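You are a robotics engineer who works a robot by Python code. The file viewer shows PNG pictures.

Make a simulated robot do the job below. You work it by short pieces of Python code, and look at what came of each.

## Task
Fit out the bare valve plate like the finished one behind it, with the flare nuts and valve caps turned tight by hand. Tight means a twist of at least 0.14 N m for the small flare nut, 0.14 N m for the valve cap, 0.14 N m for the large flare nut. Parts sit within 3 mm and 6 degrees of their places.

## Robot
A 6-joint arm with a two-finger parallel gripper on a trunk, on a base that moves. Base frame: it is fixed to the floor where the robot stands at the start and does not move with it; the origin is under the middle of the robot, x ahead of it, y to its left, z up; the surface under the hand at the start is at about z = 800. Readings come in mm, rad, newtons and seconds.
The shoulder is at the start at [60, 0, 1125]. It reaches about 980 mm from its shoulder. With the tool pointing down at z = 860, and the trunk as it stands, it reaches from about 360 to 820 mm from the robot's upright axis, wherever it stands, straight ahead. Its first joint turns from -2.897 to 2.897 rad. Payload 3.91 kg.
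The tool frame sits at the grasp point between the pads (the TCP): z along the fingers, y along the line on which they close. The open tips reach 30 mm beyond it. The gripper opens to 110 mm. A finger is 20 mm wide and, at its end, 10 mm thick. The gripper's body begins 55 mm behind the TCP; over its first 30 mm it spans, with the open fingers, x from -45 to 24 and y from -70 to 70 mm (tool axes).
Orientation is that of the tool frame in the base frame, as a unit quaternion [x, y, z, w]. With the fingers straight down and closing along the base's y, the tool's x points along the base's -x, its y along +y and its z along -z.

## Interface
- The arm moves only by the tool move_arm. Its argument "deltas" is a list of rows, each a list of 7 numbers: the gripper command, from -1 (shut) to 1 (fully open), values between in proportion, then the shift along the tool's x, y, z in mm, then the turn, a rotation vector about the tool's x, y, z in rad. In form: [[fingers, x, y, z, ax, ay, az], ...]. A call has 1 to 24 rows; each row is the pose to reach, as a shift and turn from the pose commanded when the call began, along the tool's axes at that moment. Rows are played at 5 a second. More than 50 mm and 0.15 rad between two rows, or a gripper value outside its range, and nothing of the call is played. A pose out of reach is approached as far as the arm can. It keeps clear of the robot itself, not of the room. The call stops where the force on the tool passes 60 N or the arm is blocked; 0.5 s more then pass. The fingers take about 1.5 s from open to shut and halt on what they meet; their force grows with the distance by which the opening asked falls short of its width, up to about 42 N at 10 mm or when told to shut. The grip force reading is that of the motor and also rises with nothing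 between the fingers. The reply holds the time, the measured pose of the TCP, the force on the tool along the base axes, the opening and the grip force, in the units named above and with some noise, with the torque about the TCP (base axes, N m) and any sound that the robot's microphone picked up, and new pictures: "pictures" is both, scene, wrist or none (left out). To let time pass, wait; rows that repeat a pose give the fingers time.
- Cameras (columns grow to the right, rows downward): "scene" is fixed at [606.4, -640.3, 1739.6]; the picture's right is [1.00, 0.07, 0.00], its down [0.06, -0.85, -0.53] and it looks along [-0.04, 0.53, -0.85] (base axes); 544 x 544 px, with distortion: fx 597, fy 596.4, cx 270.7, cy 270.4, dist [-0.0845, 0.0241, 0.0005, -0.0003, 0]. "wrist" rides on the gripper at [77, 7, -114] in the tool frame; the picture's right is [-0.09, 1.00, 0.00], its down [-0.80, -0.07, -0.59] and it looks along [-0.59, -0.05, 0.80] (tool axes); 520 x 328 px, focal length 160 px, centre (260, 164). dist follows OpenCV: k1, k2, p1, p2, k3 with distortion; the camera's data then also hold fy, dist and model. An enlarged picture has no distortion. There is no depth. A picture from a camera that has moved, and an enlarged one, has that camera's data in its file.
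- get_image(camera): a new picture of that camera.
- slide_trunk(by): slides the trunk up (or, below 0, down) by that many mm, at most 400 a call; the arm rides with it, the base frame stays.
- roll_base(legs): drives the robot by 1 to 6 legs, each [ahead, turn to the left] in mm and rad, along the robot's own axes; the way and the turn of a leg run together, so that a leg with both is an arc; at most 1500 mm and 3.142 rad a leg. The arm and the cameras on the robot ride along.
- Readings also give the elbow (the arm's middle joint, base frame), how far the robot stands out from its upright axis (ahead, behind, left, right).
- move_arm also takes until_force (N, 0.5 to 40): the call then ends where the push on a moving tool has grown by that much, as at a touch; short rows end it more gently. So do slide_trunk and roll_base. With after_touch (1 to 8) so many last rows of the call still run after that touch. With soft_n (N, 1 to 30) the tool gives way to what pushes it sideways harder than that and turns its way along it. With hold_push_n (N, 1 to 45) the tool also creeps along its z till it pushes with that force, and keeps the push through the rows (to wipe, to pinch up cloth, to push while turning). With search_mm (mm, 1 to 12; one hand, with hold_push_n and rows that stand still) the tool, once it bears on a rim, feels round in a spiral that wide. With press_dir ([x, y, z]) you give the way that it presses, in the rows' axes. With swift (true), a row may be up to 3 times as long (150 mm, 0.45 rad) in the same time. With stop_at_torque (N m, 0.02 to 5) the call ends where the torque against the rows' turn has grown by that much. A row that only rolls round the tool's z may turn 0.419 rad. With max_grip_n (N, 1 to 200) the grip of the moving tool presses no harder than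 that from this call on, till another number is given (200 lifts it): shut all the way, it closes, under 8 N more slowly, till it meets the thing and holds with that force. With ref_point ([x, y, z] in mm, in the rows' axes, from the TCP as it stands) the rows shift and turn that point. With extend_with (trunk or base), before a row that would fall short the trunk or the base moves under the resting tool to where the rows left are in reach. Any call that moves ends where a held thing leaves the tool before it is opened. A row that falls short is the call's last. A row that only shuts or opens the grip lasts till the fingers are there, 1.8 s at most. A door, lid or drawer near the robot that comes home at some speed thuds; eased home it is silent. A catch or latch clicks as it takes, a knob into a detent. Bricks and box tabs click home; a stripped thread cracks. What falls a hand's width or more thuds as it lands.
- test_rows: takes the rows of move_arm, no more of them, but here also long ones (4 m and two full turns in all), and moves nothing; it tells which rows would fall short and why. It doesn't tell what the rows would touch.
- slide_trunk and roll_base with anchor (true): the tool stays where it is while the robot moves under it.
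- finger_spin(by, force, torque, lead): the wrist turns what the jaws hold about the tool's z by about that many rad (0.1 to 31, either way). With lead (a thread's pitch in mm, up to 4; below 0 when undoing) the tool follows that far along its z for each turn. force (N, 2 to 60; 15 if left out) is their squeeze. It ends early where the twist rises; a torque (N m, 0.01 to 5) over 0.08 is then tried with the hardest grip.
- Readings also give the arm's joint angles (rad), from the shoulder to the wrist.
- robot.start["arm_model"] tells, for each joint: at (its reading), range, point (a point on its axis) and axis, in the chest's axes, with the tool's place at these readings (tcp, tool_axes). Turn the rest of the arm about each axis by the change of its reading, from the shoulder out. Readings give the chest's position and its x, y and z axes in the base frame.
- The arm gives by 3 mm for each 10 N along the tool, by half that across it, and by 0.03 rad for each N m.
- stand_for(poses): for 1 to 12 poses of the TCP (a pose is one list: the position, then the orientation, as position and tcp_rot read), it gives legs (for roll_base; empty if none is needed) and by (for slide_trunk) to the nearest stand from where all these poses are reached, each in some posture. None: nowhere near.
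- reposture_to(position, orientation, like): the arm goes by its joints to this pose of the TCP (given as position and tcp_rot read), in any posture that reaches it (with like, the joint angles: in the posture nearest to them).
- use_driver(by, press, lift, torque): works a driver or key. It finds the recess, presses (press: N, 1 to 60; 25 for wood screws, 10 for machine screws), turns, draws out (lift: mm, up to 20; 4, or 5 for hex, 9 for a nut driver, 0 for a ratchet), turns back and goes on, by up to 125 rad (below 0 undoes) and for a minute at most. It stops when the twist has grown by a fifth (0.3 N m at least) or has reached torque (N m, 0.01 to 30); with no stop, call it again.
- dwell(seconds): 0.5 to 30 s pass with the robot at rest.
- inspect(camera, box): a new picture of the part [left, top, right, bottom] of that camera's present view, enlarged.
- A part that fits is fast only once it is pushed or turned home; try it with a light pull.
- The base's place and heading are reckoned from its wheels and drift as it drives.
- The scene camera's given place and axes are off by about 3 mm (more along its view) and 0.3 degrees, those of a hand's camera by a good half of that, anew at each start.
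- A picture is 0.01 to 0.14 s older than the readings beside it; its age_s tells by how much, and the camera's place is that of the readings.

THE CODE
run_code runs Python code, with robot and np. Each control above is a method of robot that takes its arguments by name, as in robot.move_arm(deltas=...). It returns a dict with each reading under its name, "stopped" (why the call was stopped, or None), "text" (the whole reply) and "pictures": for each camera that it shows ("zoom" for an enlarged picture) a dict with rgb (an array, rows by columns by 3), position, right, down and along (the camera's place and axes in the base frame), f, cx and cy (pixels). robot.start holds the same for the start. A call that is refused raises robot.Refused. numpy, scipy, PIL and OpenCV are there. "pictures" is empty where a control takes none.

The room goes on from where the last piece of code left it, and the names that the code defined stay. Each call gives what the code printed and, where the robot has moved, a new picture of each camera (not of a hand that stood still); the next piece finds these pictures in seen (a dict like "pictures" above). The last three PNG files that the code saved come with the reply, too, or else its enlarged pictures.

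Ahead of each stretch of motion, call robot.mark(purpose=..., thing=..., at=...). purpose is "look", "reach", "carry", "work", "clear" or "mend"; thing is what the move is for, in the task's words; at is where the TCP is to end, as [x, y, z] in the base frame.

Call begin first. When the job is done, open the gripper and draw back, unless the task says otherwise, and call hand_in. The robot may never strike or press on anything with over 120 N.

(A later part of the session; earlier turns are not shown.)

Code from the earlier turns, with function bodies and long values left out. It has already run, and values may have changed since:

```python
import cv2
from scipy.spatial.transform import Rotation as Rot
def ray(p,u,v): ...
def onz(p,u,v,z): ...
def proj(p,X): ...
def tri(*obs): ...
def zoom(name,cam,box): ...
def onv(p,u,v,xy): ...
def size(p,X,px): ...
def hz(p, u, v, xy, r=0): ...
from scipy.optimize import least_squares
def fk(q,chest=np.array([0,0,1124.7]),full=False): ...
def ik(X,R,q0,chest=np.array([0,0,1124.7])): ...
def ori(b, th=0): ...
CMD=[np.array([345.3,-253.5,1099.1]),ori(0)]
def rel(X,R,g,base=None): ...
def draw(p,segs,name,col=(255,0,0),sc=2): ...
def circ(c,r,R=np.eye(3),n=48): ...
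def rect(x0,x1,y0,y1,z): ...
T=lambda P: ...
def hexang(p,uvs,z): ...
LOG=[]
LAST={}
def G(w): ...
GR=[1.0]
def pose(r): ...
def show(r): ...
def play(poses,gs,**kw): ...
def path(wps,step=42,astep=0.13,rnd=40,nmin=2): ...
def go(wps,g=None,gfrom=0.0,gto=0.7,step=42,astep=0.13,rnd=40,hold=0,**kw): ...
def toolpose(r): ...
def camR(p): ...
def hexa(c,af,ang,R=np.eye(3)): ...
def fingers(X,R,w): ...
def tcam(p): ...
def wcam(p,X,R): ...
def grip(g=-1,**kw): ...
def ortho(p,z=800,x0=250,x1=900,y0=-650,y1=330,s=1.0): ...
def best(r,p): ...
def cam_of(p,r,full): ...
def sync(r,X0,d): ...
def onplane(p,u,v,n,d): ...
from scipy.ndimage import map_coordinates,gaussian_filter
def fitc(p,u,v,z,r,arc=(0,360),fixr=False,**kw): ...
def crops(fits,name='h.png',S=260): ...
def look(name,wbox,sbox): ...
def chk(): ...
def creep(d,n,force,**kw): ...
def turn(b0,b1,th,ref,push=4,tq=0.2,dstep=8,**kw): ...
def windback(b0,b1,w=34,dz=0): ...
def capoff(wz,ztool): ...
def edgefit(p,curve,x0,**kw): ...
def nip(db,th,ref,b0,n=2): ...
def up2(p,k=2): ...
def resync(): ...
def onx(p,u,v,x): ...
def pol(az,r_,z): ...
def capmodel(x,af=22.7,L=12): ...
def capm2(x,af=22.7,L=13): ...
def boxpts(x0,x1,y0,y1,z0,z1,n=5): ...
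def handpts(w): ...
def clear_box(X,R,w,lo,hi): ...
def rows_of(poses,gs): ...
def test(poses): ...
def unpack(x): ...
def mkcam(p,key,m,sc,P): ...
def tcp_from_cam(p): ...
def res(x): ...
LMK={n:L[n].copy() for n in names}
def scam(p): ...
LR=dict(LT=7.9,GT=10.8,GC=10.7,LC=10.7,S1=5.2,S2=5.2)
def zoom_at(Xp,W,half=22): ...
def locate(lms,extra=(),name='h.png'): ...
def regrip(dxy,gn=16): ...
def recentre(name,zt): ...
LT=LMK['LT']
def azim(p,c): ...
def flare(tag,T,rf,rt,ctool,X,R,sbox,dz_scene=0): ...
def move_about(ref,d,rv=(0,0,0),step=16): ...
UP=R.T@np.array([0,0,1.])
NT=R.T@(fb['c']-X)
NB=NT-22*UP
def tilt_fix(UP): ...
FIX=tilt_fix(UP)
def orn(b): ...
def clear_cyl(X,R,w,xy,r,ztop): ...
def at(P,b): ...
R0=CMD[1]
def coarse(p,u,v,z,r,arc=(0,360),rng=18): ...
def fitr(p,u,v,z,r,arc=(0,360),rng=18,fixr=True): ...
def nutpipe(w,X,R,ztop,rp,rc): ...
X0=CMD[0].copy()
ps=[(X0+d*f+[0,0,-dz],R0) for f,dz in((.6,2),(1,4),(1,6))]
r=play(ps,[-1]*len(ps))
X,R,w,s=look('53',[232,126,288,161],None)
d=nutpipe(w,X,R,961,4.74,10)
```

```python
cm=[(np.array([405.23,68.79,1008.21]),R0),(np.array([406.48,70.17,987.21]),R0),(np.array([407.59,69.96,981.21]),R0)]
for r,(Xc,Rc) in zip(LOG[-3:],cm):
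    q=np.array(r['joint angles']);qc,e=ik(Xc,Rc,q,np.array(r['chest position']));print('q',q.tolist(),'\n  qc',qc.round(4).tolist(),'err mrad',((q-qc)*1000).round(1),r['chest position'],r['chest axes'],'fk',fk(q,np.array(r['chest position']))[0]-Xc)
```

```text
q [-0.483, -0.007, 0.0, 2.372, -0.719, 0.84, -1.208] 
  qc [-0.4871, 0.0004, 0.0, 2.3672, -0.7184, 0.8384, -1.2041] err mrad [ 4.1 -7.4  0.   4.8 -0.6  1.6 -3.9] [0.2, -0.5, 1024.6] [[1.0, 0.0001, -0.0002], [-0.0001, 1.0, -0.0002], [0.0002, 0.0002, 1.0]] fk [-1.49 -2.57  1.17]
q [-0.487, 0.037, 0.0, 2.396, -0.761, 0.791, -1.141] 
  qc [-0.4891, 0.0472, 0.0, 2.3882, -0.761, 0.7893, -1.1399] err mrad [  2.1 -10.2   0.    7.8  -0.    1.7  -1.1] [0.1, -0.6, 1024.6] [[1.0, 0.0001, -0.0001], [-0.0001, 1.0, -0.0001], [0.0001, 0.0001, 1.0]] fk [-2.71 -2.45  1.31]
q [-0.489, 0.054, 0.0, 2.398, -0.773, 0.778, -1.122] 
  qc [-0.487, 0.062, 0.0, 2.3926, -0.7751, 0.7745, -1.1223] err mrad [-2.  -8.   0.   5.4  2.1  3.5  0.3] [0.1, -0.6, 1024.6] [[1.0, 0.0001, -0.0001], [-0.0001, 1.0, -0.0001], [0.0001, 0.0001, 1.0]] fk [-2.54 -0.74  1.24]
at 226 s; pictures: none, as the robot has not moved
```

```python
def pipetop(w,X,R,ztop,rp,rbore):
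    # score a dark thin ring (the pipe's cut rim) only where the nut's bore lets it be seen
    nt=X+R@NT;g=gaussian_filter(w['rgb'].astype(float),(1,1,0));a=np.linspace(0,2*np.pi,90,endpoint=False);E=np.stack([np.cos(a),np.sin(a),0*a],1)
    bore=proj(w,nt+E*(rbore-.15)).astype(np.float32);mask=np.zeros(g.shape[:2],np.uint8);cv2.fillPoly(mask,[np.round(bore).astype(np.int32)],1)
    ax=R@UP;c=nt+ax*(ztop-nt[2])/ax[2];lum=g.sum(2);bst=(-1e9,)
    for dx in np.arange(-2.6,2.61,.1):
        for dy in np.arange(-2.6,2.61,.1):
            cc=c+[dx,dy,0];I=[]
            for rr in(rp-1.15,rp-.4,rp+.35):
                uv=proj(w,cc+E*rr);I.append((map_coordinates(lum,[uv[:,1],uv[:,0]],order=1),map_coordinates(mask,[uv[:,1],uv[:,0]],order=0)))
            m1=I[0][1]*I[1][1];m2=I[2][1]*I[1][1]
            sc_=(np.clip(I[0][0]-I[1][0],-60,60)*m1).sum()+(np.clip(I[2][0]-I[1][0],-60,60)*m2).sum()
            if abs(sc_)>bst[0]: bst=(abs(sc_),cc,sc_)
    cc=bst[1];crops([dict(p=w,c=cc,r=rp,uv=proj(w,cc)[0])],S=300);print('pipe - nut axis',cc-c,round(bst[2]));return cc-c
d=pipetop(w,X,R,961,4.74,5.3)
r=play([(CMD[0]+d*.5,R0),(CMD[0]+d*.9,R0)],[-1]*2);show(r)
X,R,w,s=look('54',[232,126,288,161],None);print('nut bottom',X+R@NB)
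d=pipetop(w,X,R,961,4.74,5.3)
```

```text
pipe - nut axis [-0.2 -1.4  0. ] 5119
t 226.5 pos [406.6  69.9 980.9] err [-0.81  1.2  -0.31] rot err(mrad) [-2.29 -1.59 -1.35] F [-0.2, 0.0, 0.1] T [-0.02, -0.01, -0.01] w 21.5 gf 12.7 stop None
best [406.24  70.11 981.46] read [406.6  69.9 980.9] cam [405.88  70.33 982.01] cmd [407.41  68.7  981.21]
nut bottom [413.11  60.4  948.25]
pipe - nut axis [-0.5 -0.5  0. ] 8624
at 227 s; pictures: scene, wrist, h.png
```

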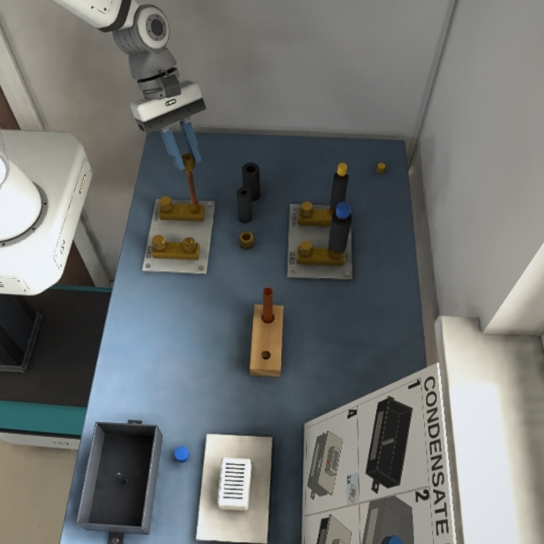

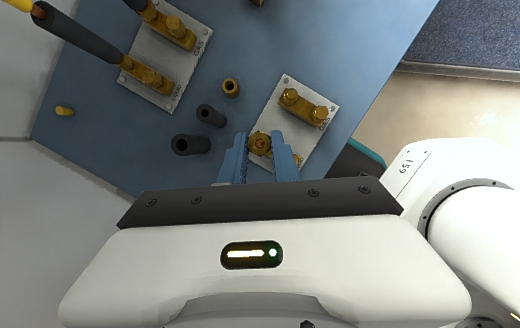

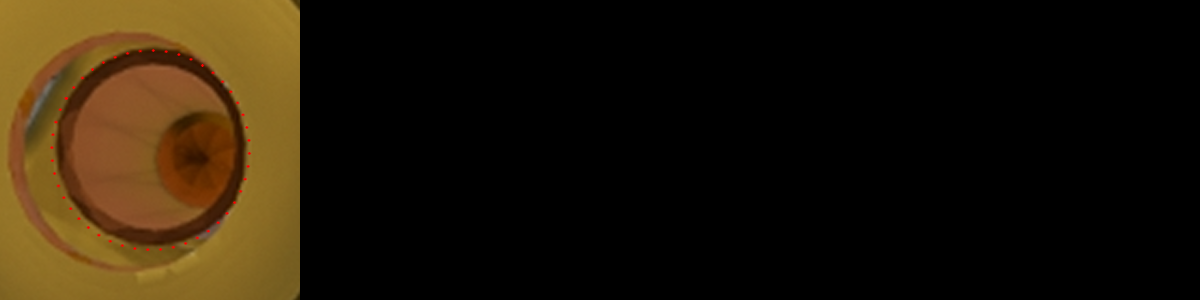

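```python
X0=CMD[0]+[-0.5,-0.6,0]
ps=[(X0,R0)]+[(X0+[0,0,-1.2*k],R0) for k in range(1,11)]
r=play(ps,[-1]*len(ps),until_force=2.0)
if r['stopped']: sync(r,X0,[0,0,-1])
show(r)
X,R,w,s=look('55',[232,126,288,161],[155,130,235,225]);print('nut bottom',X+R@NB)
```

```text
t 229.1 pos [405.6  67.  969.7] err [-1.31 -1.1   0.49] rot err(mrad) [-2.29 -1.59 -1.35] F [0.3, 0.0, -0.3] T [-0.02, -0.01, 0.02] w 21.5 gf 12.1 stop None
best [406.31  67.89 970.05] read [405.6  67.  969.7] cam [407.02  68.78 970.41] cmd [406.91  68.1  969.21]
nut bottom [413.18  58.16 936.85]
at 229 s; pictures: scene, wrist, 402_zoom.png, 403_zoom.png
```

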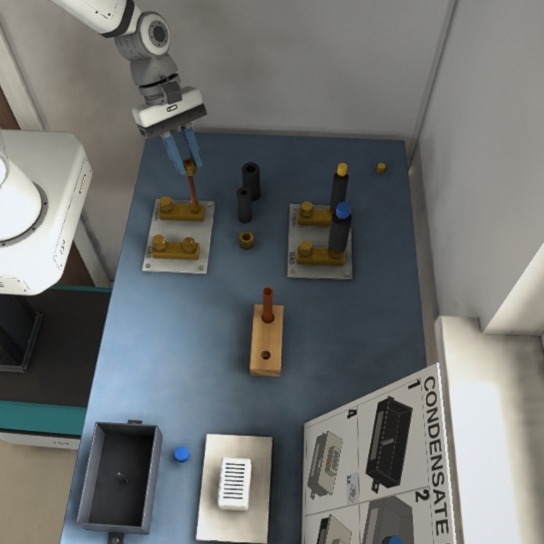

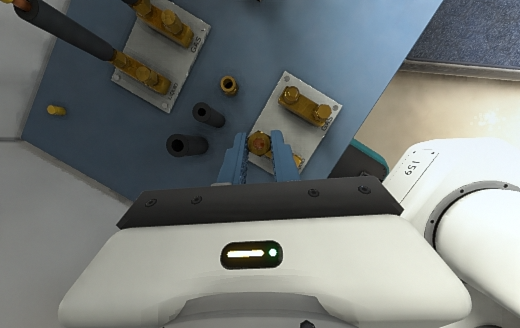

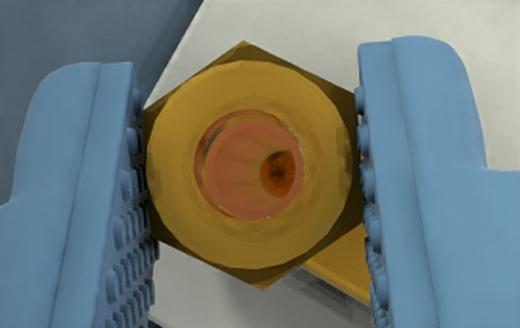

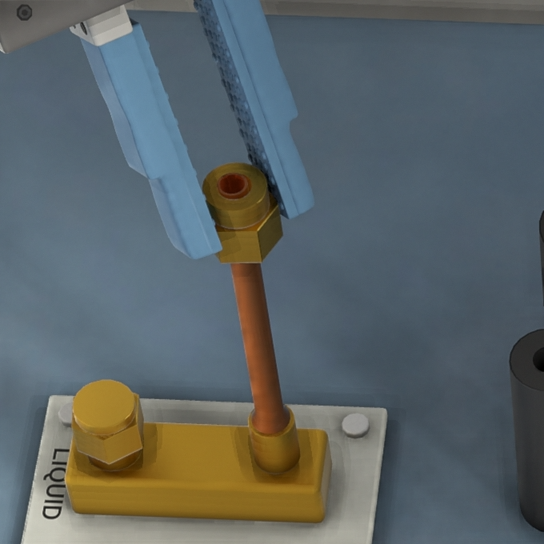

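```python
def locate(lms,extra=(),name='h.png',quiet=False):
    W=robot.get_image(camera='wrist')['pictures']['wrist'];X,R=best(LAST['r'],W);Wc=wcam(W,X,R);ob=[];fs=[]
    for n in lms:
        c=LMK[n];p=zoom_at(c,Wc,40);pc=wcam(p,X,R);uv=proj(pc,c)[0];arc=(0,360)
        if n in('GC','LC'):
            a=np.degrees(np.arctan2(*(c-pc['position'])[[1,0]]));arc=(a-85,a+85)
        f=fitr(pc,*uv,c[2],LR[n],arc=arc,rng=10);fs.append(f);ob.append((p,c,f['uv']))
        if not quiet: print(n,f['c']-c,round(f['e'],2))
    def rs(x):
        X_=X+x[:3];R_=Rot.from_rotvec(x[3:]*1e-3).as_matrix()@R
        return np.r_[np.concatenate([(proj(wcam(p,X_,R_),c)[0]-uv)/1.2 for p,c,uv in ob]),x[:3]/0.8,x[3:5]/2,x[5]/5]
    o=least_squares(rs,np.full(6,.01),loss='soft_l1',f_scale=2);print('pose corr',o.x,'res',o.fun[:-6]*1.2)
    crops(fs+list(extra),name);return X+o.x[:3],Rot.from_rotvec(o.x[3:]*1e-3).as_matrix()@R
LMK['LN']=np.array([515.6,3.55,822.2]);LR['LN']=12.6;LMK['GC'][2]=849.7;LMK['LC'][2]=849.7
X,R=locate(['GT','GC','LN']);nb=X+R@NB;print('nut bottom',nb,nb-LT)
d=(LT-nb)*[1,1,0]*0.7;X0=CMD[0].copy();dz=nb[2]-868
ps=[(X0+d*min(1,k/3)+[0,0,-dz*k/14],R0) for k in range(1,15)]
r=play(ps,[-1]*len(ps),until_force=3.0);show(r)
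X,R=locate(['GT','GC','LN']);nb=X+R@NB;print('nut bottom',nb,nb-LT,R@UP)
zoom('s56','scene',[155,145,235,235]);zoom('w56','wrist',[215,110,305,200]);
```

```text
GT [ 0.24 -0.94  0.  ] 0.5
GC [ 0.43 -0.75  0.  ] 0.35
LN [ 0.33 -1.02  0.  ] 0.42
pose corr [-0.36  0.78  0.06  0.57  0.35  0.94] res [-0.43  0.18  0.54  0.11 -0.17  0.14]
nut bottom [412.82  58.96 936.91] [ 0.72 -0.14 91.91]
t 232.4 pos [403.4  66.3 901.8] err [-3.01 -1.9   1.5 ] rot err(mrad) [-2.29 -1.59 -1.35] F [0.5, -0.8, -0.8] T [-0.02, -0.01, -0.02] w 21.5 gf 12.4 stop None
GT [ 0.61 -0.99  0.  ] 0.4
GC [ 0.72 -0.95  0.  ] 0.4
LN [ 1.18 -0.85  0.  ] 0.36
pose corr [-0.66  0.7  -0.47  0.36  0.99 -0.22] res [-0.89 -0.3   0.49  0.35  0.49  0.29]
nut bottom [410.02  57.71 868.53] [-2.08 -1.39 23.53] [0. 0. 1.]
at 232 s; pictures: scene, wrist, h.png
```

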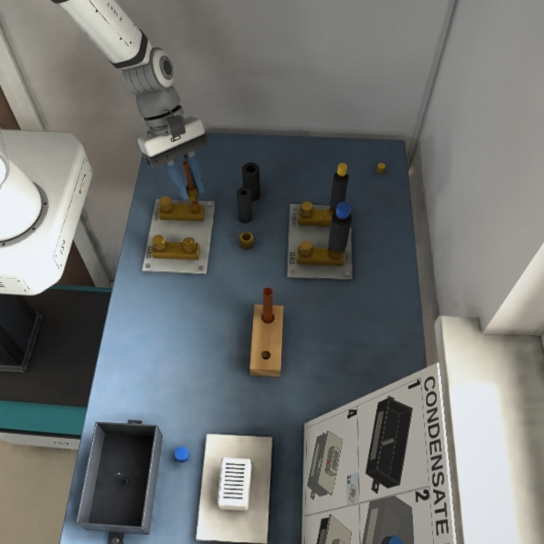

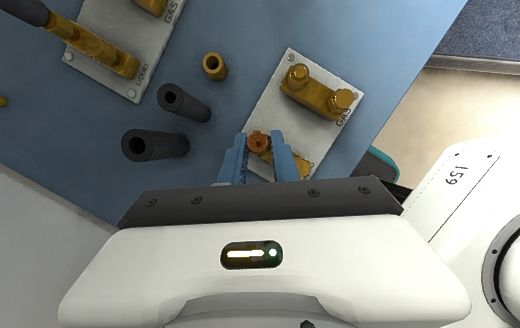

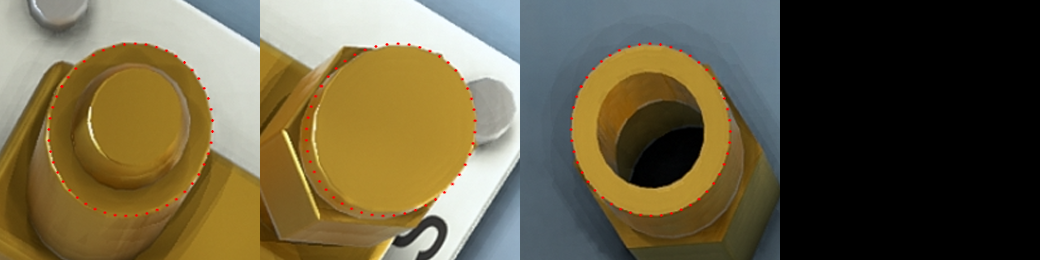

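```python
def descend(d,dz,n,force=3.0):
    X0=CMD[0].copy();R0=CMD[1];d=np.array([d[0],d[1],0.])
    ps=[(X0+d*min(1,k/2)+[0,0,-dz*k/n],R0) for k in range(1,n+1)]
    r=play(ps,[GR[0]]*n,until_force=force)
    if r['stopped']: sync(r,X0+d,[0,0,-1])
    show(r);return r
r=descend((LT-nb)*0.85,20,7)
X,R=locate(['GT','GC','LN']);nb=X+R@NB;print('nut bottom',nb,nb-LT,R@UP)
s=scam(zoom('s57','scene',[170,175,215,220]))
draw(s,[hexa(nb,22,126),circ(LT,7.7),np.array([LT,LT+[0,0,60]])],'A.png');
```

```text
t 234.3 pos [405.6  67.8 881.9] err [-2.58 -1.58  1.6 ] rot err(mrad) [-2.29 -1.59 -1.35] F [0.3, -0.8, -0.4] T [0.0, -0.02, -0.01] w 21.5 gf 12.3 stop None
GT [ 0.85 -0.9   0.  ] 0.34
GC [ 0.38 -0.87  0.  ] 0.4
LN [ 1.68 -0.44  0.  ] 0.19
pose corr [-0.67  0.14 -1.3   0.49  0.85 -0.82] res [-0.2   0.25 -0.06 -0.24  0.5   0.12]
nut bottom [411.91  59.18 847.67] [-0.19  0.08  2.67] [-0.  0.  1.]
at 234 s; pictures: scene, wrist, h.png, A.png
```

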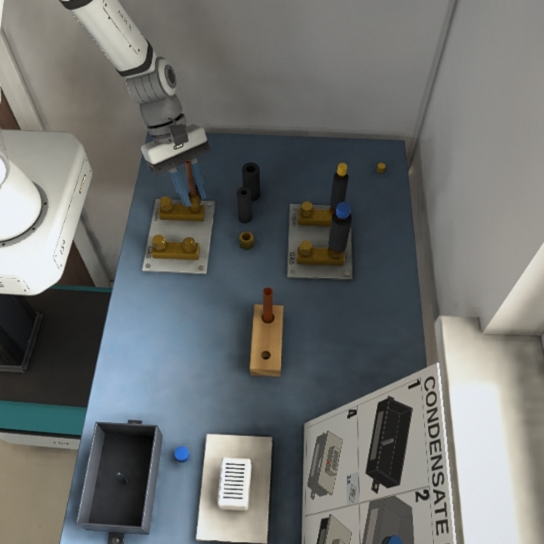

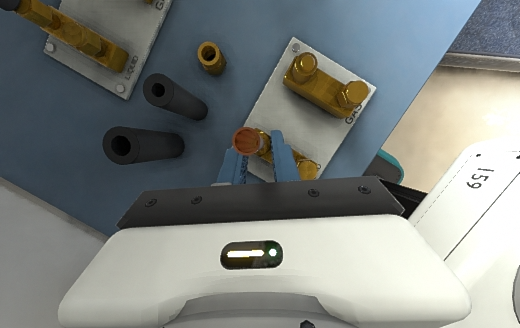

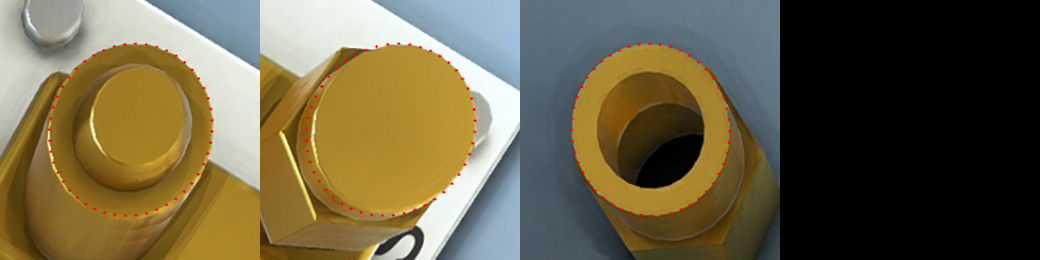

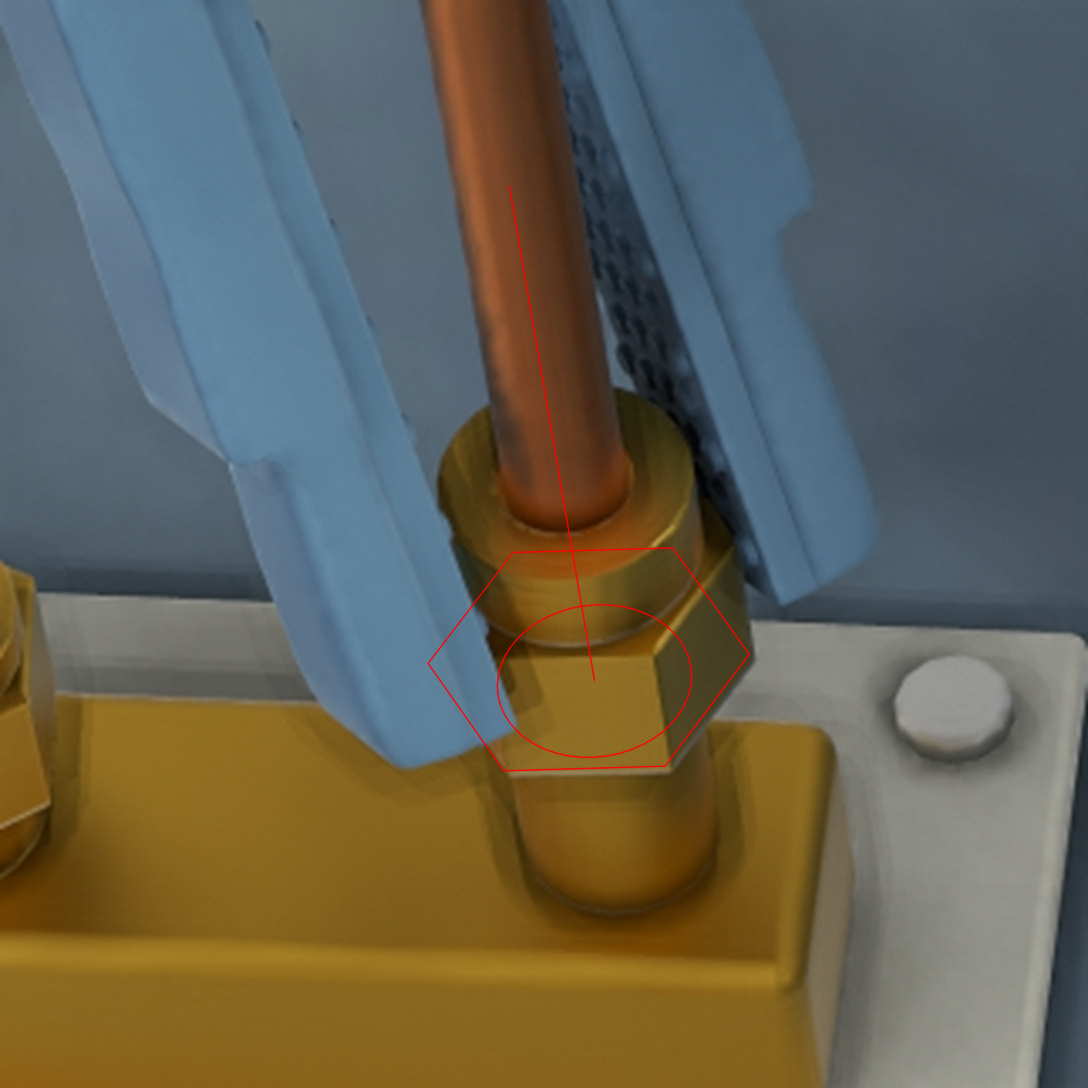

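```python
r=creep([0,0,-1.0],14,4.0)
X,R=locate(['GT','GC','LN']);nb=X+R@NB;print('nut bottom',nb,nb-LT,R@UP)
s=scam(zoom('s58','scene',[170,175,215,220]))
draw(s,[hexa(nb,22,126),circ(LT,7.7),np.array([LT,LT+[0,0,60]])],'A.png',sc=1);
```

```text
t 235.7 pos [408.1  68.1 878.3] err [-0.08 -1.28  0.  ] rot err(mrad) [-2.29 -1.59 -1.35] F [-0.2, -0.1, 0.7] T [-0.02, 0.0, -0.02] w 21.5 gf 12.7 stop stopped in row 5: the force on the tool changed by as much as was asked; the commanded pose now lies on the row's line, as far along as the tool got
went [ 0.  0. -2.]
GT [ 1.36 -0.35  0.  ] 0.4
GC [ 1.5  -0.39  0.  ] 0.37
LN [ 1.04 -0.62  0.  ] 0.63
pose corr [-1.34  0.64  0.47  0.02  0.15  0.13] res [ 0.49 -0.13  0.1   0.2  -0.46  0.34]
nut bottom [412.69  59.54 845.93] [0.59 0.44 0.93] [-0.  0.  1.]
at 236 s; pictures: scene, wrist, h.png, A.png
```

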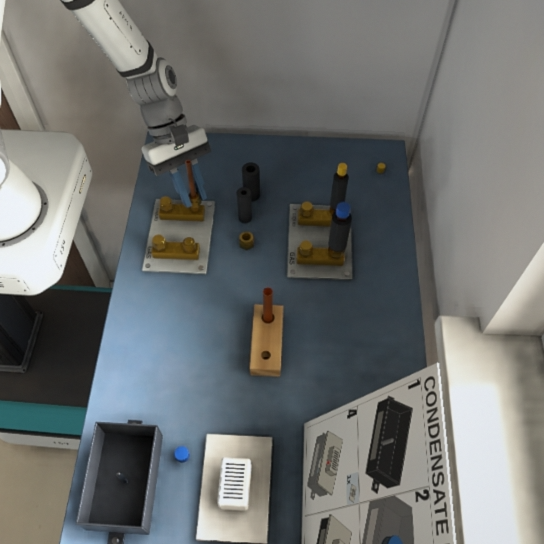

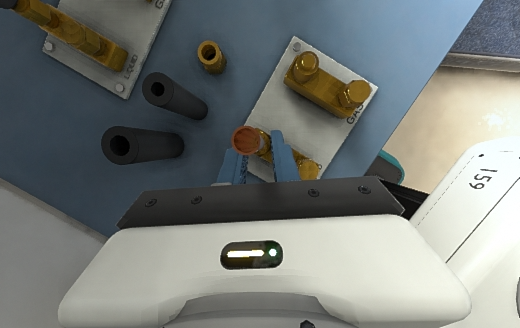

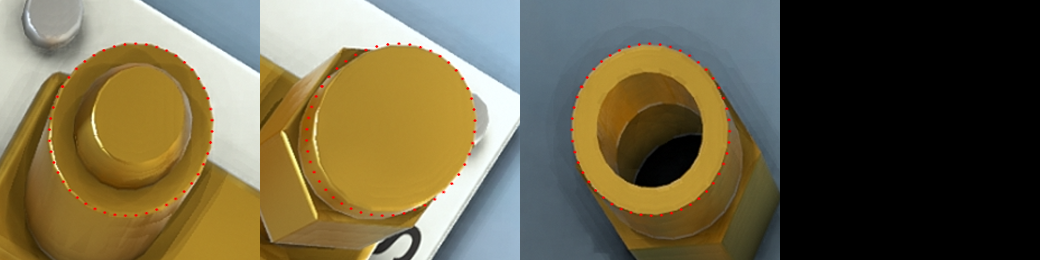

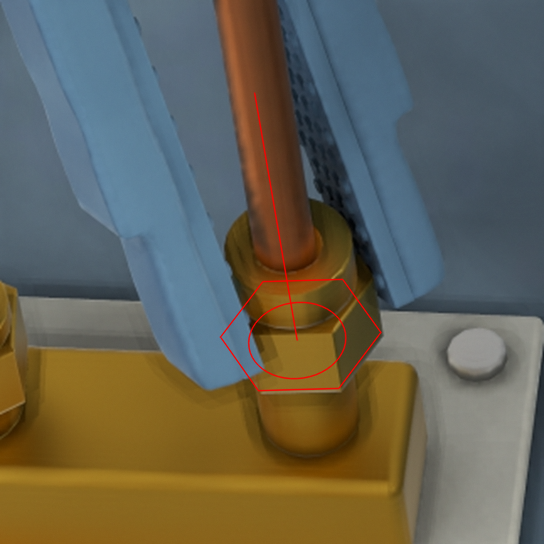

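```python
def feel(d=(0,0),push=5,mm=1.5):
    X_=CMD[0]+[d[0],d[1],0.2];dn=CMD[1].T@np.array([0,0,-1.])
    if np.hypot(*d)>0.05: play([(X_,CMD[1])],[GR[0]])
    r=play([(CMD[0].copy(),CMD[1])]*3,[GR[0]]*3,hold_push_n=push,search_mm=mm,press_dir=[float(v) for v in dn])
    print([l for l in r['text'].split('\n') if 'went' in l or 'stopped' in l or 'sound' in l or 'mean' in l]);show(r);return r
r=feel((-0.6,-0.3))
X,R=locate(['GT','GC','LN']);nb=X+R@NB;print('nut bottom',nb,nb-LT,R@UP)
s=scam(zoom('s59','scene',[170,175,215,220]))
draw(s,[hexa(nb,22,126),circ(LT,7.7),np.array([LT,LT+[0,0,60]])],'A.png',sc=1);
```

```text
['mean force: [-1.04, -1.23, 4.18]', 'the tool went since the first touch: [0.0, -1.7, -5.6]']
t 252.9 pos [405.2  69.  873.3] err [-2.38 -0.08 -5.2 ] rot err(mrad) [ 0.62  5.02 -8.79] F [-7.3, 0.6, 3.8] T [-0.07, 0.1, -0.08] w 21.5 gf 13.2 stop None
GT [0.95 0.2  0.  ] 0.46
GC [ 0.91 -0.06  0.  ] 0.42
LN [0.77 0.36 0.  ] 0.62
pose corr [-0.64 -0.08  0.05 -0.02 -0.07 -2.67] res [ 0.57 -0.27 -0.26  0.21 -0.13  0.16]
nut bottom [411.78  58.96 840.52] [-0.32 -0.14 -4.48] [ 0. -0.  1.]
at 253 s; pictures: scene, wrist, h.png, A.png
```

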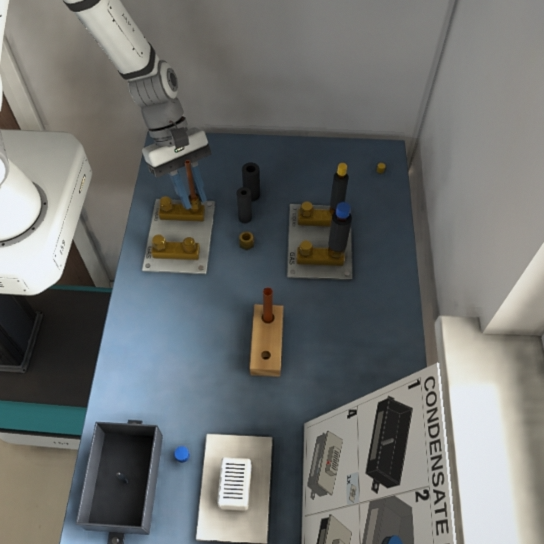

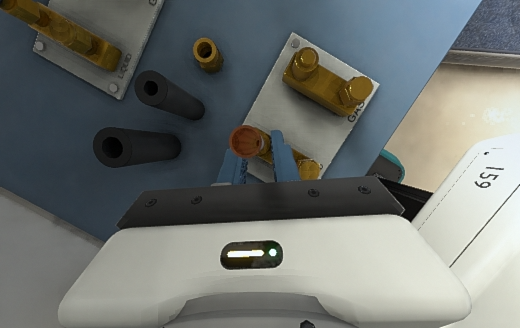

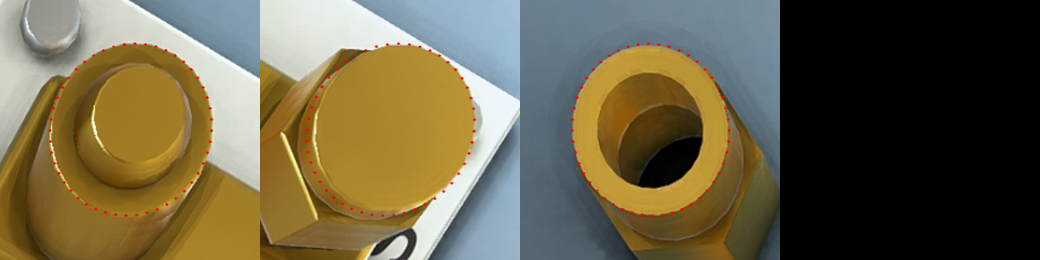

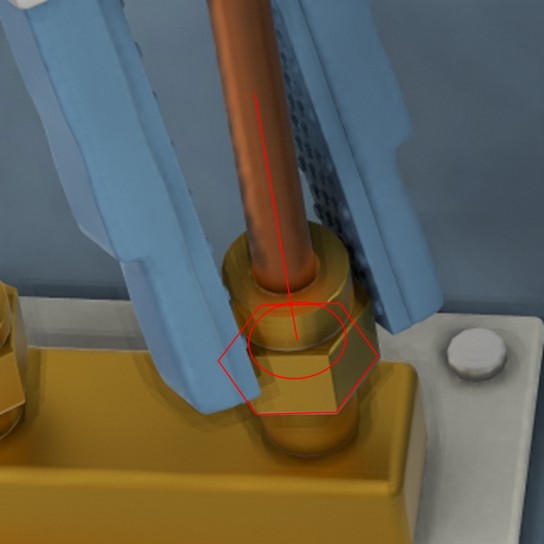

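```python
def bof(R): 
    y=(R@FIX.T)[:,1];return (np.degrees(np.arctan2(y[1],y[0]))-90+180)%360-180
def swing(b0,b1,ref,push=3,tq=0.25,dstep=8.3,shift=(0,0,0),g=None,swift=False):
    # turn about the vertical through ref (tool frame), by rows about a ref_point
    n=int(np.ceil(abs(b1-b0)/dstep));bs=np.linspace(b0,b1,n+1)[1:];k=int(np.ceil(n/24));m_=int(np.ceil(n/k))
    A=CMD[0]+CMD[1]@ref;sh=np.array(shift,float);g=GR[0] if g is None else g
    for i in range(0,n,m_):
        Rc=CMD[1];rows=[];prev=np.zeros(3)
        for j,b in enumerate(bs[i:i+m_]):
            v=Rot.from_matrix(Rc.T@orn(b)).as_rotvec();a=np.linalg.norm(v)
            v=min([v/a*(a+2*np.pi*q_) for q_ in(-1,0,1)],key=lambda u:np.linalg.norm(u-prev));prev=v
            rows.append([g]+[float(x) for x in Rc.T@sh*min(1,(j+1)/2)]+[float(x) for x in v])
        kw=dict(ref_point=[float(x) for x in ref])
        if push: kw.update(hold_push_n=push,press_dir=[float(x) for x in Rc.T@np.array([0,0,-1.])])
        if tq: kw['stop_at_torque']=tq
        if swift: kw['swift']=True
        r=robot.move_arm(deltas=rows,**kw);LOG.append(r);LAST['r']=r;GR[0]=g
        A=A+sh;sh=np.zeros(3);X,R=pose(r);b=bs[i:i+m_][-1]
        if r['stopped']: b=bof(R);CMD[0],CMD[1]=X,R;A=X+R@ref
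        else:
            if push: A[2]=(X+R@ref)[2]
            CMD[1]=orn(b);CMD[0]=A-CMD[1]@ref
        F=np.array(r['wrist_force']);Tz=r['ft_torque'][2]+np.cross(-(R@ref)/1000,F)[2]
        show(r);print('  b',round(bof(R),1),'axis pt',X+R@ref,'Tz',round(Tz,3),[l for l in r['text'].split('\n') if 'sound' in l or 'heard' in l])
        if r['stopped']: break
    return r,b,Tz
robot.mark(purpose='work',thing='small flare nut',at=[405,68,869])
NG=NB+UP*11
CMD[0],CMD[1]=X.copy(),R.copy()
r,bb,Tz=swing(bof(R),-114,NG,shift=(-1.0,0.1,0))
X,R=locate(['LC']);print('nut bottom',X+R@NB)
s=scam(zoom('s60','scene',[160,160,235,235]));zoom('w60','wrist',[215,110,305,200]);
```

```text
t 256.3 pos [422.7  59.3 873.5] err [-0.01  0.06 -0.02] rot err(mrad) [ 6.33  1.65 16.5 ] F [-6.9, 0.3, 4.2] T [0.03, 0.18, 0.03] w 21.5 gf 12.9 stop None
  b 2.5 axis pt [410.79  59.07 851.31] Tz 0.035 []
t 259.6 pos [407.8  47.7 872.5] err [ 1.92 -0.56 -0.06] rot err(mrad) [ 5.37  0.57 16.55] F [-5.4, 2.5, 1.7] T [0.04, -0.02, 0.12] w 21.5 gf 12.8 stop None
  b -113.1 axis pt [412.56  58.7  850.34] Tz 0.049 []
LC [-0.43  0.68  0.  ] 0.38
pose corr [ 0.35 -0.59 -0.15 -0.09 -0.1   0.99] res [0.2  0.11]
nut bottom [412.39  58.52 839.68]
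at 260 s; pictures: scene, wrist, h.png
```

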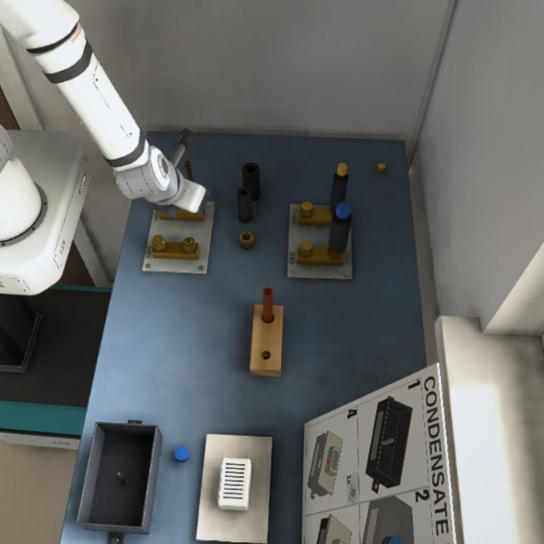

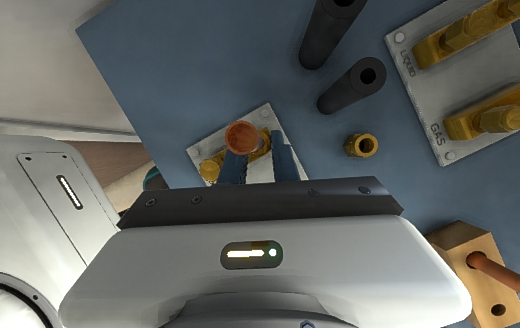

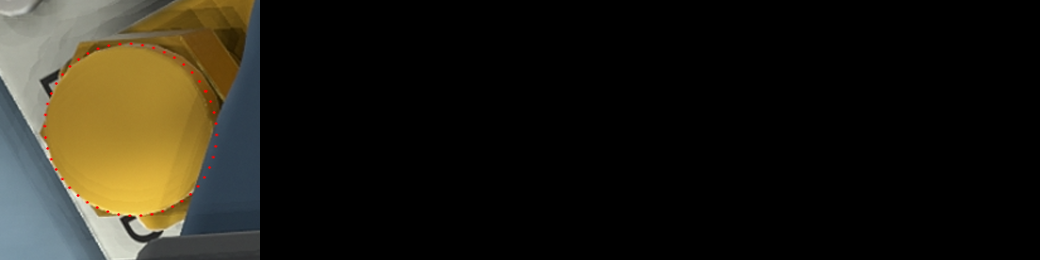

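```python
def swingback(b0,b1,w=36,shift=(0,0,0)):
    play([(CMD[0].copy(),CMD[1])],[G(w)])
    return swing(b0,b1,NG,push=0,tq=0,shift=shift)
r,bb,Tz=swingback(-114,126,shift=(-0.5,0.2,0.3))
X,R=locate(['GT','GC','LN']);nb=X+R@NB;print('hand nut-bottom point',nb,nb-LT)
s=scam(zoom('s61','scene',[170,175,215,220]))
draw(s,[hexa([LT[0],LT[1],839.5],22,126),np.array([LT,LT+[0,0,60]])],'A.png',sc=2);
```

```text
t 264.1 pos [425.3  59.3 871.3] err [ 3.25 -1.91 -1.56] rot err(mrad) [ 5.51  0.   19.76] F [0.2, 0.3, 0.3] T [-0.01, 0.0, -0.03] w 35.6 gf 0.0 stop None
  b 11.3 axis pt [413.62  57.24 849.08] Tz -0.027 []
t 267.4 pos [406.6  66.  872.4] err [ 3.13 -2.95 -0.46] rot err(mrad) [ 4.08 -2.52 16.49] F [0.0, 0.0, -0.3] T [-0.02, 0.03, 0.0] w 35.6 gf 0.1 stop None
  b 126.9 axis pt [413.68  56.51 850.17] Tz 0.0 []
GT [ 1.06 -1.46  0.  ] 0.46
GC [ 0.87 -1.51  0.  ] 0.37
LN [ 1.7  -1.35  0.  ] 0.42
pose corr [-1.05  1.03 -0.77  0.47  0.88 -0.04] res [-0.17 -0.38  0.07  0.34  0.23  0.46]
hand nut-bottom point [412.96  58.68 838.56] [ 0.86 -0.42 -6.44]
at 267 s; pictures: scene, wrist, h.png, A.png
```

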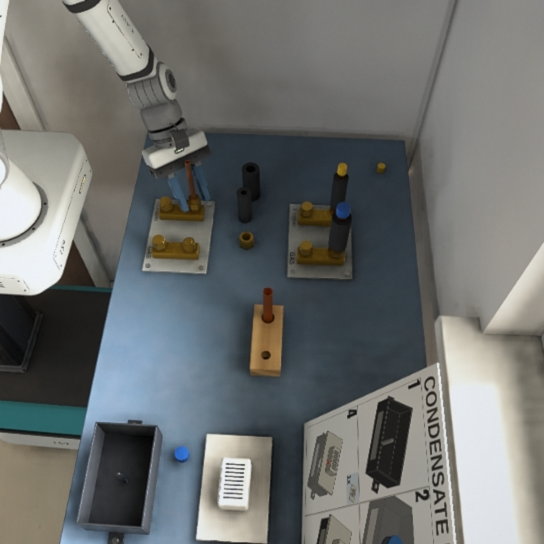

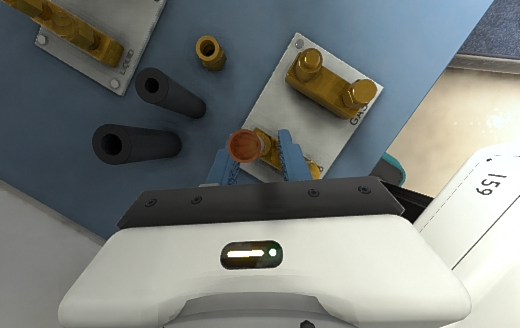

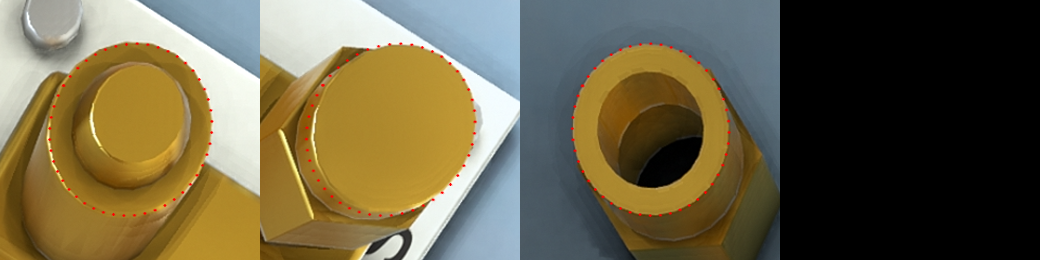

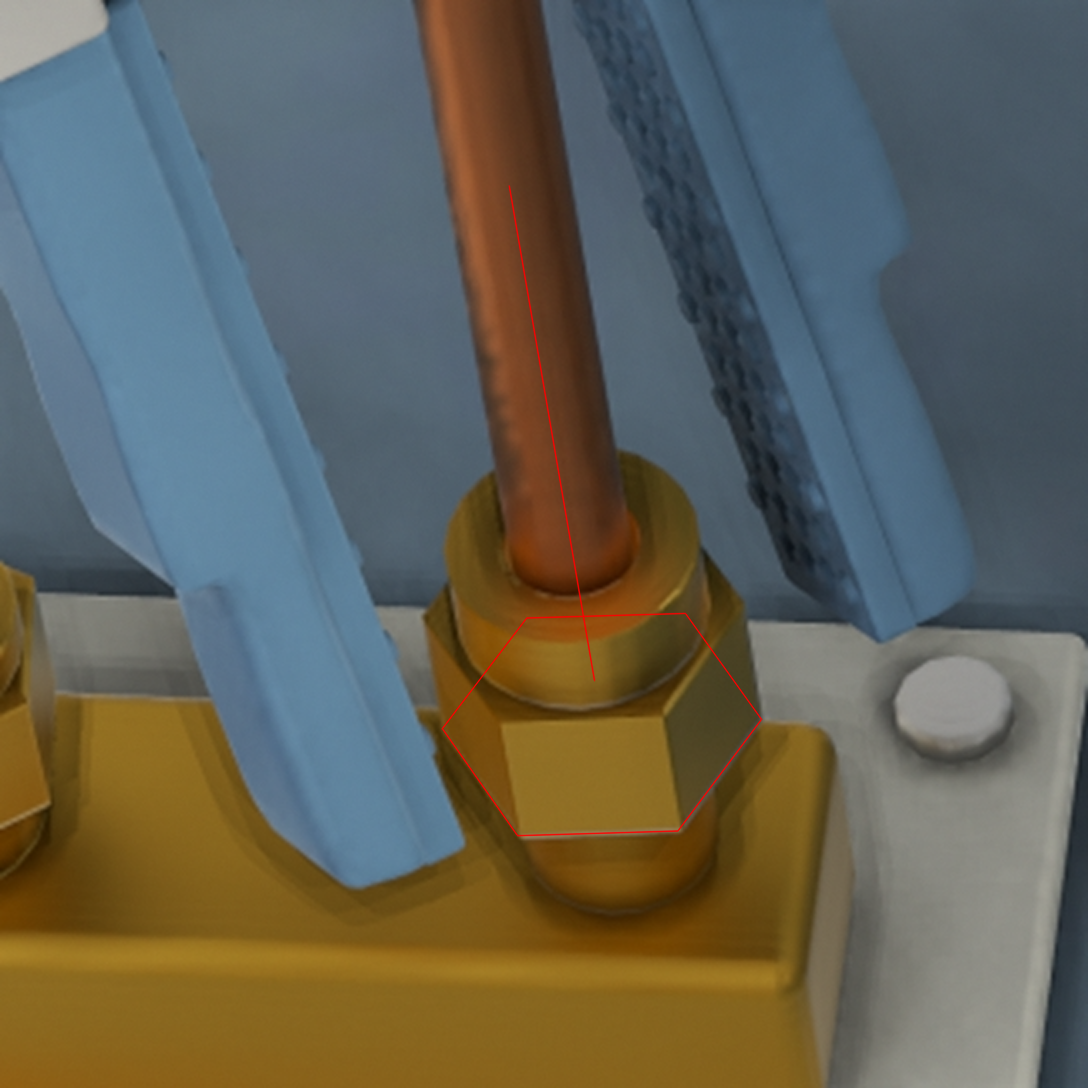

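```python
def takenut(shift,gn=16):
    X_=CMD[0]+np.array(shift,float);r=play([(X_,CMD[1])]*2,[GR[0],-1],max_grip_n=gn);show(r);return r
CMD[0],CMD[1]=X.copy(),R.copy()
turned=240
takenut([-0.9,0.5,0])
for k in range(2):
    r,bb,Tz=swing(bof(CMD[1]),-114,NG,tq=0.22)
    if r['stopped']: break
    turned+=240
    r,bb,Tz=swingback(-114,126,shift=(0,0,0.4))
    X,R=locate(['GT','GC','LN'],quiet=True);nb=X+R@NB;zn=840.4-turned/240;print('hand nut-bottom point',nb-LT,'expected nut z',zn)
    if k==0: takenut(np.clip(np.r_[(LT-nb)[:2]*.7,zn-0.5-nb[2]],-1.5,1.5))
s=scam(zoom('s62','scene',[170,175,215,220]))
draw(s,[hexa([LT[0],LT[1],837.4],22,126),np.array([LT,LT+[0,0,60]])],'A.png',sc=2);
```

```text
t 268.6 pos [404.7  68.3 872. ] err [-0.37 -0.37  0.19] rot err(mrad) [-0.16  1.27 -2.18] F [-2.9, -3.1, 1.0] T [0.04, -0.05, 0.0] w 21.4 gf 15.5 stop None
t 272.0 pos [424.   60.  871.7] err [ 0.11 -0.35  0.07] rot err(mrad) [ 0.87 -6.24  2.47] F [0.9, -1.5, -0.1] T [-0.03, 0.12, 0.03] w 21.4 gf 15.9 stop None
  b 6.6 axis pt [412.32  58.79 849.41] Tz 0.011 []
t 275.4 pos [406.7  47.6 871.5] err [-0.41 -0.75 -0.04] rot err(mrad) [ 0.43 -6.53 -3.48] F [-2.2, -2.3, 4.5] T [0.02, -0.03, 0.04] w 21.4 gf 15.8 stop None
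  b -114.2 axis pt [411.84  58.39 849.33] Tz 0.028 []
t 280.1 pos [424.4  58.5 871.1] err [ 0.61 -2.6  -0.84] rot err(mrad) [ 2.44 -7.09 -2.15] F [0.5, 0.0, 0.3] T [0.03, -0.02, 0.0] w 36.6 gf 0.1 stop None
  b 10.0 axis pt [412.84  56.62 848.8 ] Tz -0.001 []
t 283.5 pos [404.8  68.6 870.3] err [-0.4  -0.24 -1.64] rot err(mrad) [-0.4  -4.15  4.11] F [0.4, 0.6, -0.7] T [0.0, 0.01, 0.04] w 36.6 gf 0.1 stop None
  b 126.2 axis pt [411.8   58.93 848.12] Tz 0.032 []
pose corr [ 0.06  0.56 -0.2   0.01  0.16 -4.95] res [-0.82 -0.44  0.34  0.67  0.39 -0.11]
hand nut-bottom point [-0.27  1.03 -8.14] expected nut z 838.4
t 284.9 pos [405.4  68.  871.2] err [ 0.01 -0.12 -1.77] rot err(mrad) [ 0.73 -5.3  -1.93] F [-0.4, -0.6, 0.7] T [-0.02, 0.0, -0.02] w 21.4 gf 15.8 stop None
t 288.5 pos [423.7  58.8 871.4] err [-0.44  0.12  0.01] rot err(mrad) [ 2.28 -0.82 -4.93] F [-3.5, 0.3, 0.5] T [0.09, 0.16, 0.0] w 21.4 gf 15.6 stop None
  b 1.6 axis pt [411.84  58.66 849.18] Tz 0.004 []
t 291.9 pos [406.5  49.2 870.7] err [-0.8   1.57 -0.12] rot err(mrad) [ 8.68 -4.1  -2.6 ] F [-1.7, 3.1, 3.7] T [0.06, 0.01, 0.06] w 21.4 gf 15.5 stop None
  b -114.1 axis pt [411.58  60.17 848.6 ] Tz 0.026 []
t 296.6 pos [425.4  59.8 868.6] err [ 1.42 -0.58 -2.62] rot err(mrad) [ 3.98 -2.56 -2.58] F [-0.2, -0.8, -0.4] T [0.0, 0.01, 0.0] w 36.4 gf 0.1 stop None
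  b 10.0 axis pt [413.73  57.96 846.35] Tz -0.009 []
t 299.8 pos [404.   68.7 869.1] err [-1.39  0.58 -2.12] rot err(mrad) [ 5.26 -2.69  2.83] F [-0.3, 0.5, -0.1] T [0.0, 0.01, 0.01] w 36.4 gf 0.0 stop None
  b 126.2 axis pt [410.96  59.15 846.86] Tz 0.009 []
pose corr [ -0.6   -0.21   0.01  -0.31   0.48 -10.9 ] res [-0.78 -0.6   0.45  0.73  0.58 -0.11]
hand nut-bottom point [-1.48  0.14 -8.95] expected nut z 837.4
at 300 s; pictures: scene, wrist, h.png, A.png
```

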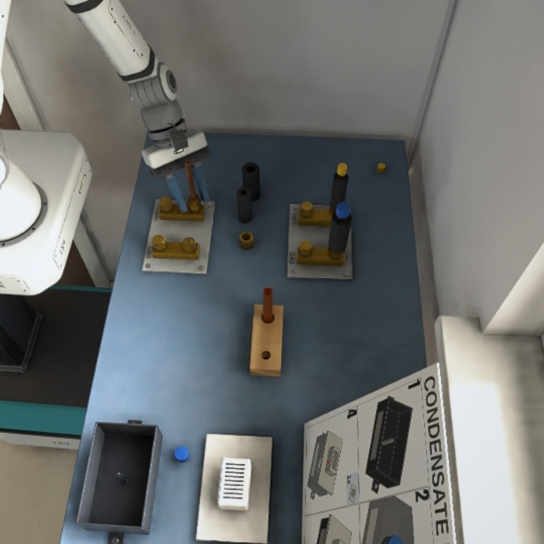

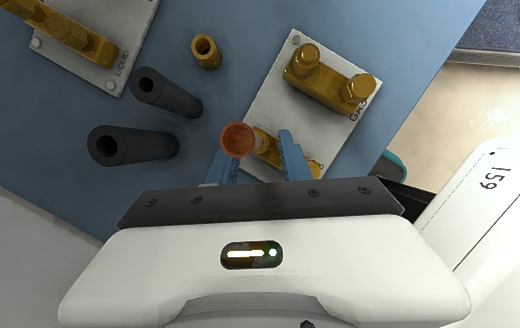

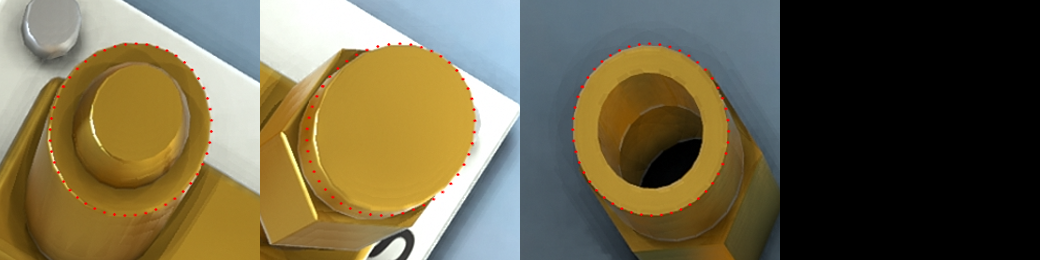

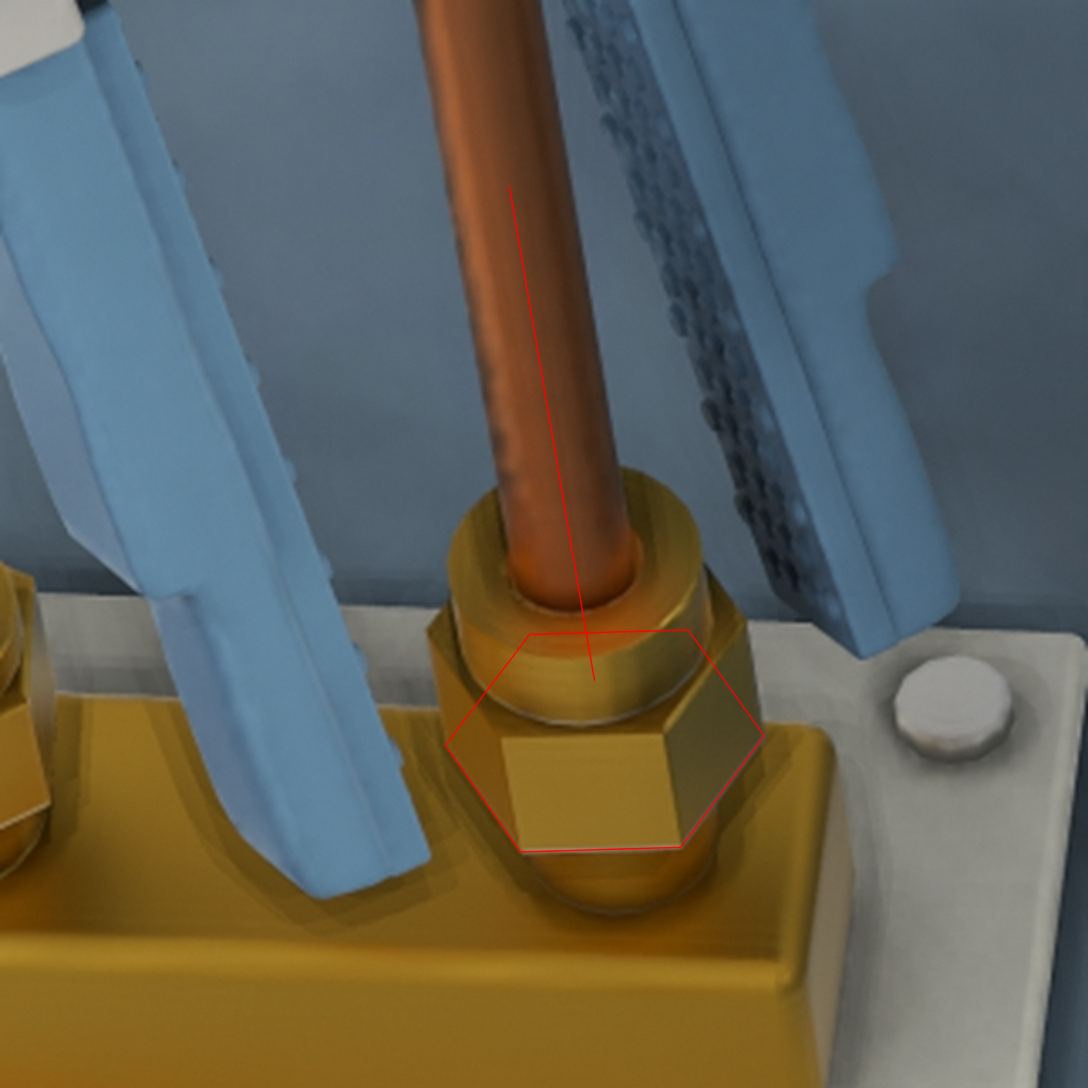

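```python
takenut([1.0,-0.1,0.8])
r,bb,Tz=swing(126,-114,NG,tq=0.2)
if not r['stopped']:
    turned+=240
    r,bb,Tz=swingback(-114,66,shift=(0,0,0.8))
    X,R=locate(['GT','GC'],quiet=True);nb=X+R@NB;zn=840.4-turned/240;print('hand nut-bottom point',nb-LT,'expected nut z',zn)
    takenut(np.clip(np.r_[(LT-nb)[:2]*.7,zn-0.5-nb[2]],-1.5,1.5),gn=20)
    r,bb,Tz=swing(66,-114,NG,tq=0.17,dstep=7.6)
print(r['text'])
zoom('s63','scene',[160,160,235,235]);
```

```text
t 301.4 pos [405.2  68.  871. ] err [-1.19 -0.02 -1.02] rot err(mrad) [ 4.41 -0.09  2.14] F [-0.9, -0.1, -0.2] T [0.0, -0.01, 0.04] w 21.6 gf 15.3 stop None
t 304.9 pos [423.2  57.7 870.3] err [-1.94 -0.88 -0.04] rot err(mrad) [ 6.59  3.63 -4.  ] F [-5.4, 3.9, 4.6] T [0.03, 0.22, -0.05] w 21.6 gf 15.4 stop None
  b 1.6 axis pt [411.24  57.65 848.13] Tz -0.003 []
t 308.1 pos [407.8  48.4 868. ] err [-0.5   0.87 -0.08] rot err(mrad) [ 4.98 -4.78  3.16] F [-4.1, 5.8, 2.9] T [0.18, -0.05, 0.1] w 21.6 gf 15.6 stop None
  b -113.8 axis pt [412.83  59.32 845.87] Tz 0.026 []
t 314.5 pos [418.5  67.8 867.5] err [ 0.28 -1.32 -1.38] rot err(mrad) [ 0.99 -3.48  5.11] F [-0.7, -0.6, -0.1] T [-0.03, 0.02, 0.0] w 35.7 gf 0.2 stop None
  b 66.3 axis pt [413.67  57.   845.26] Tz 0.005 []
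pose corr [-1.21 -0.5  -3.12  0.95  0.57  6.5 ] res [ 4.83  0.09 -2.65 -0.39]
hand nut-bottom point [  0.84  -2.28 -13.22] expected nut z 836.4
t 316.5 pos [417.   70.2 869. ] err [-0.63 -0.42 -1.38] rot err(mrad) [ 3.49 -3.06 -2.72] F [0.2, 0.3, 0.0] T [0.03, -0.01, 0.0] w 21.5 gf 19.9 stop None
t 321.8 pos [405.9  47.8 867.9] err [-1.81 -1.23 -0.03] rot err(mrad) [ 0.84 -4.56 -0.1 ] F [-4.9, -6.6, 5.9] T [-0.01, 0.09, 0.01] w 21.5 gf 20.5 stop None
  b -114.0 axis pt [410.96  58.61 845.72] Tz -0.01 []
time_s: 321.8
position: [405.9, 47.8, 867.9]
tcp_rot: [0.81, 0.527, 0.217, -0.137]
wrist_force: [-4.9, -6.6, 5.9]
ft_torque: [-0.01, 0.09, 0.01]
grip_width: 21.5
grip_force: 20.5
joint angles: [0.148, 0.332, 0.0, 2.52, 1.333, 0.511, 0.579]
elbow: [226.4, -25.0, 1391.1]
joints allow a turn about the tool's z of: [2.443, -3.491]
trunk travel left (down, up): [-449.0, 161.0]
robot x, y, heading: [0.0, 1.5, 0.002]
stands out: [455.0, 260.0, 263.0, 263.0]
chest position: [-0.0, -0.5, 1025.5]
chest axes: [[1.0, 0.0001, 0.0005], [-0.0001, 1.0, 0.0005], [-0.0005, -0.0005, 1.0]]
at 322 s; pictures: scene, wrist, h.png
```

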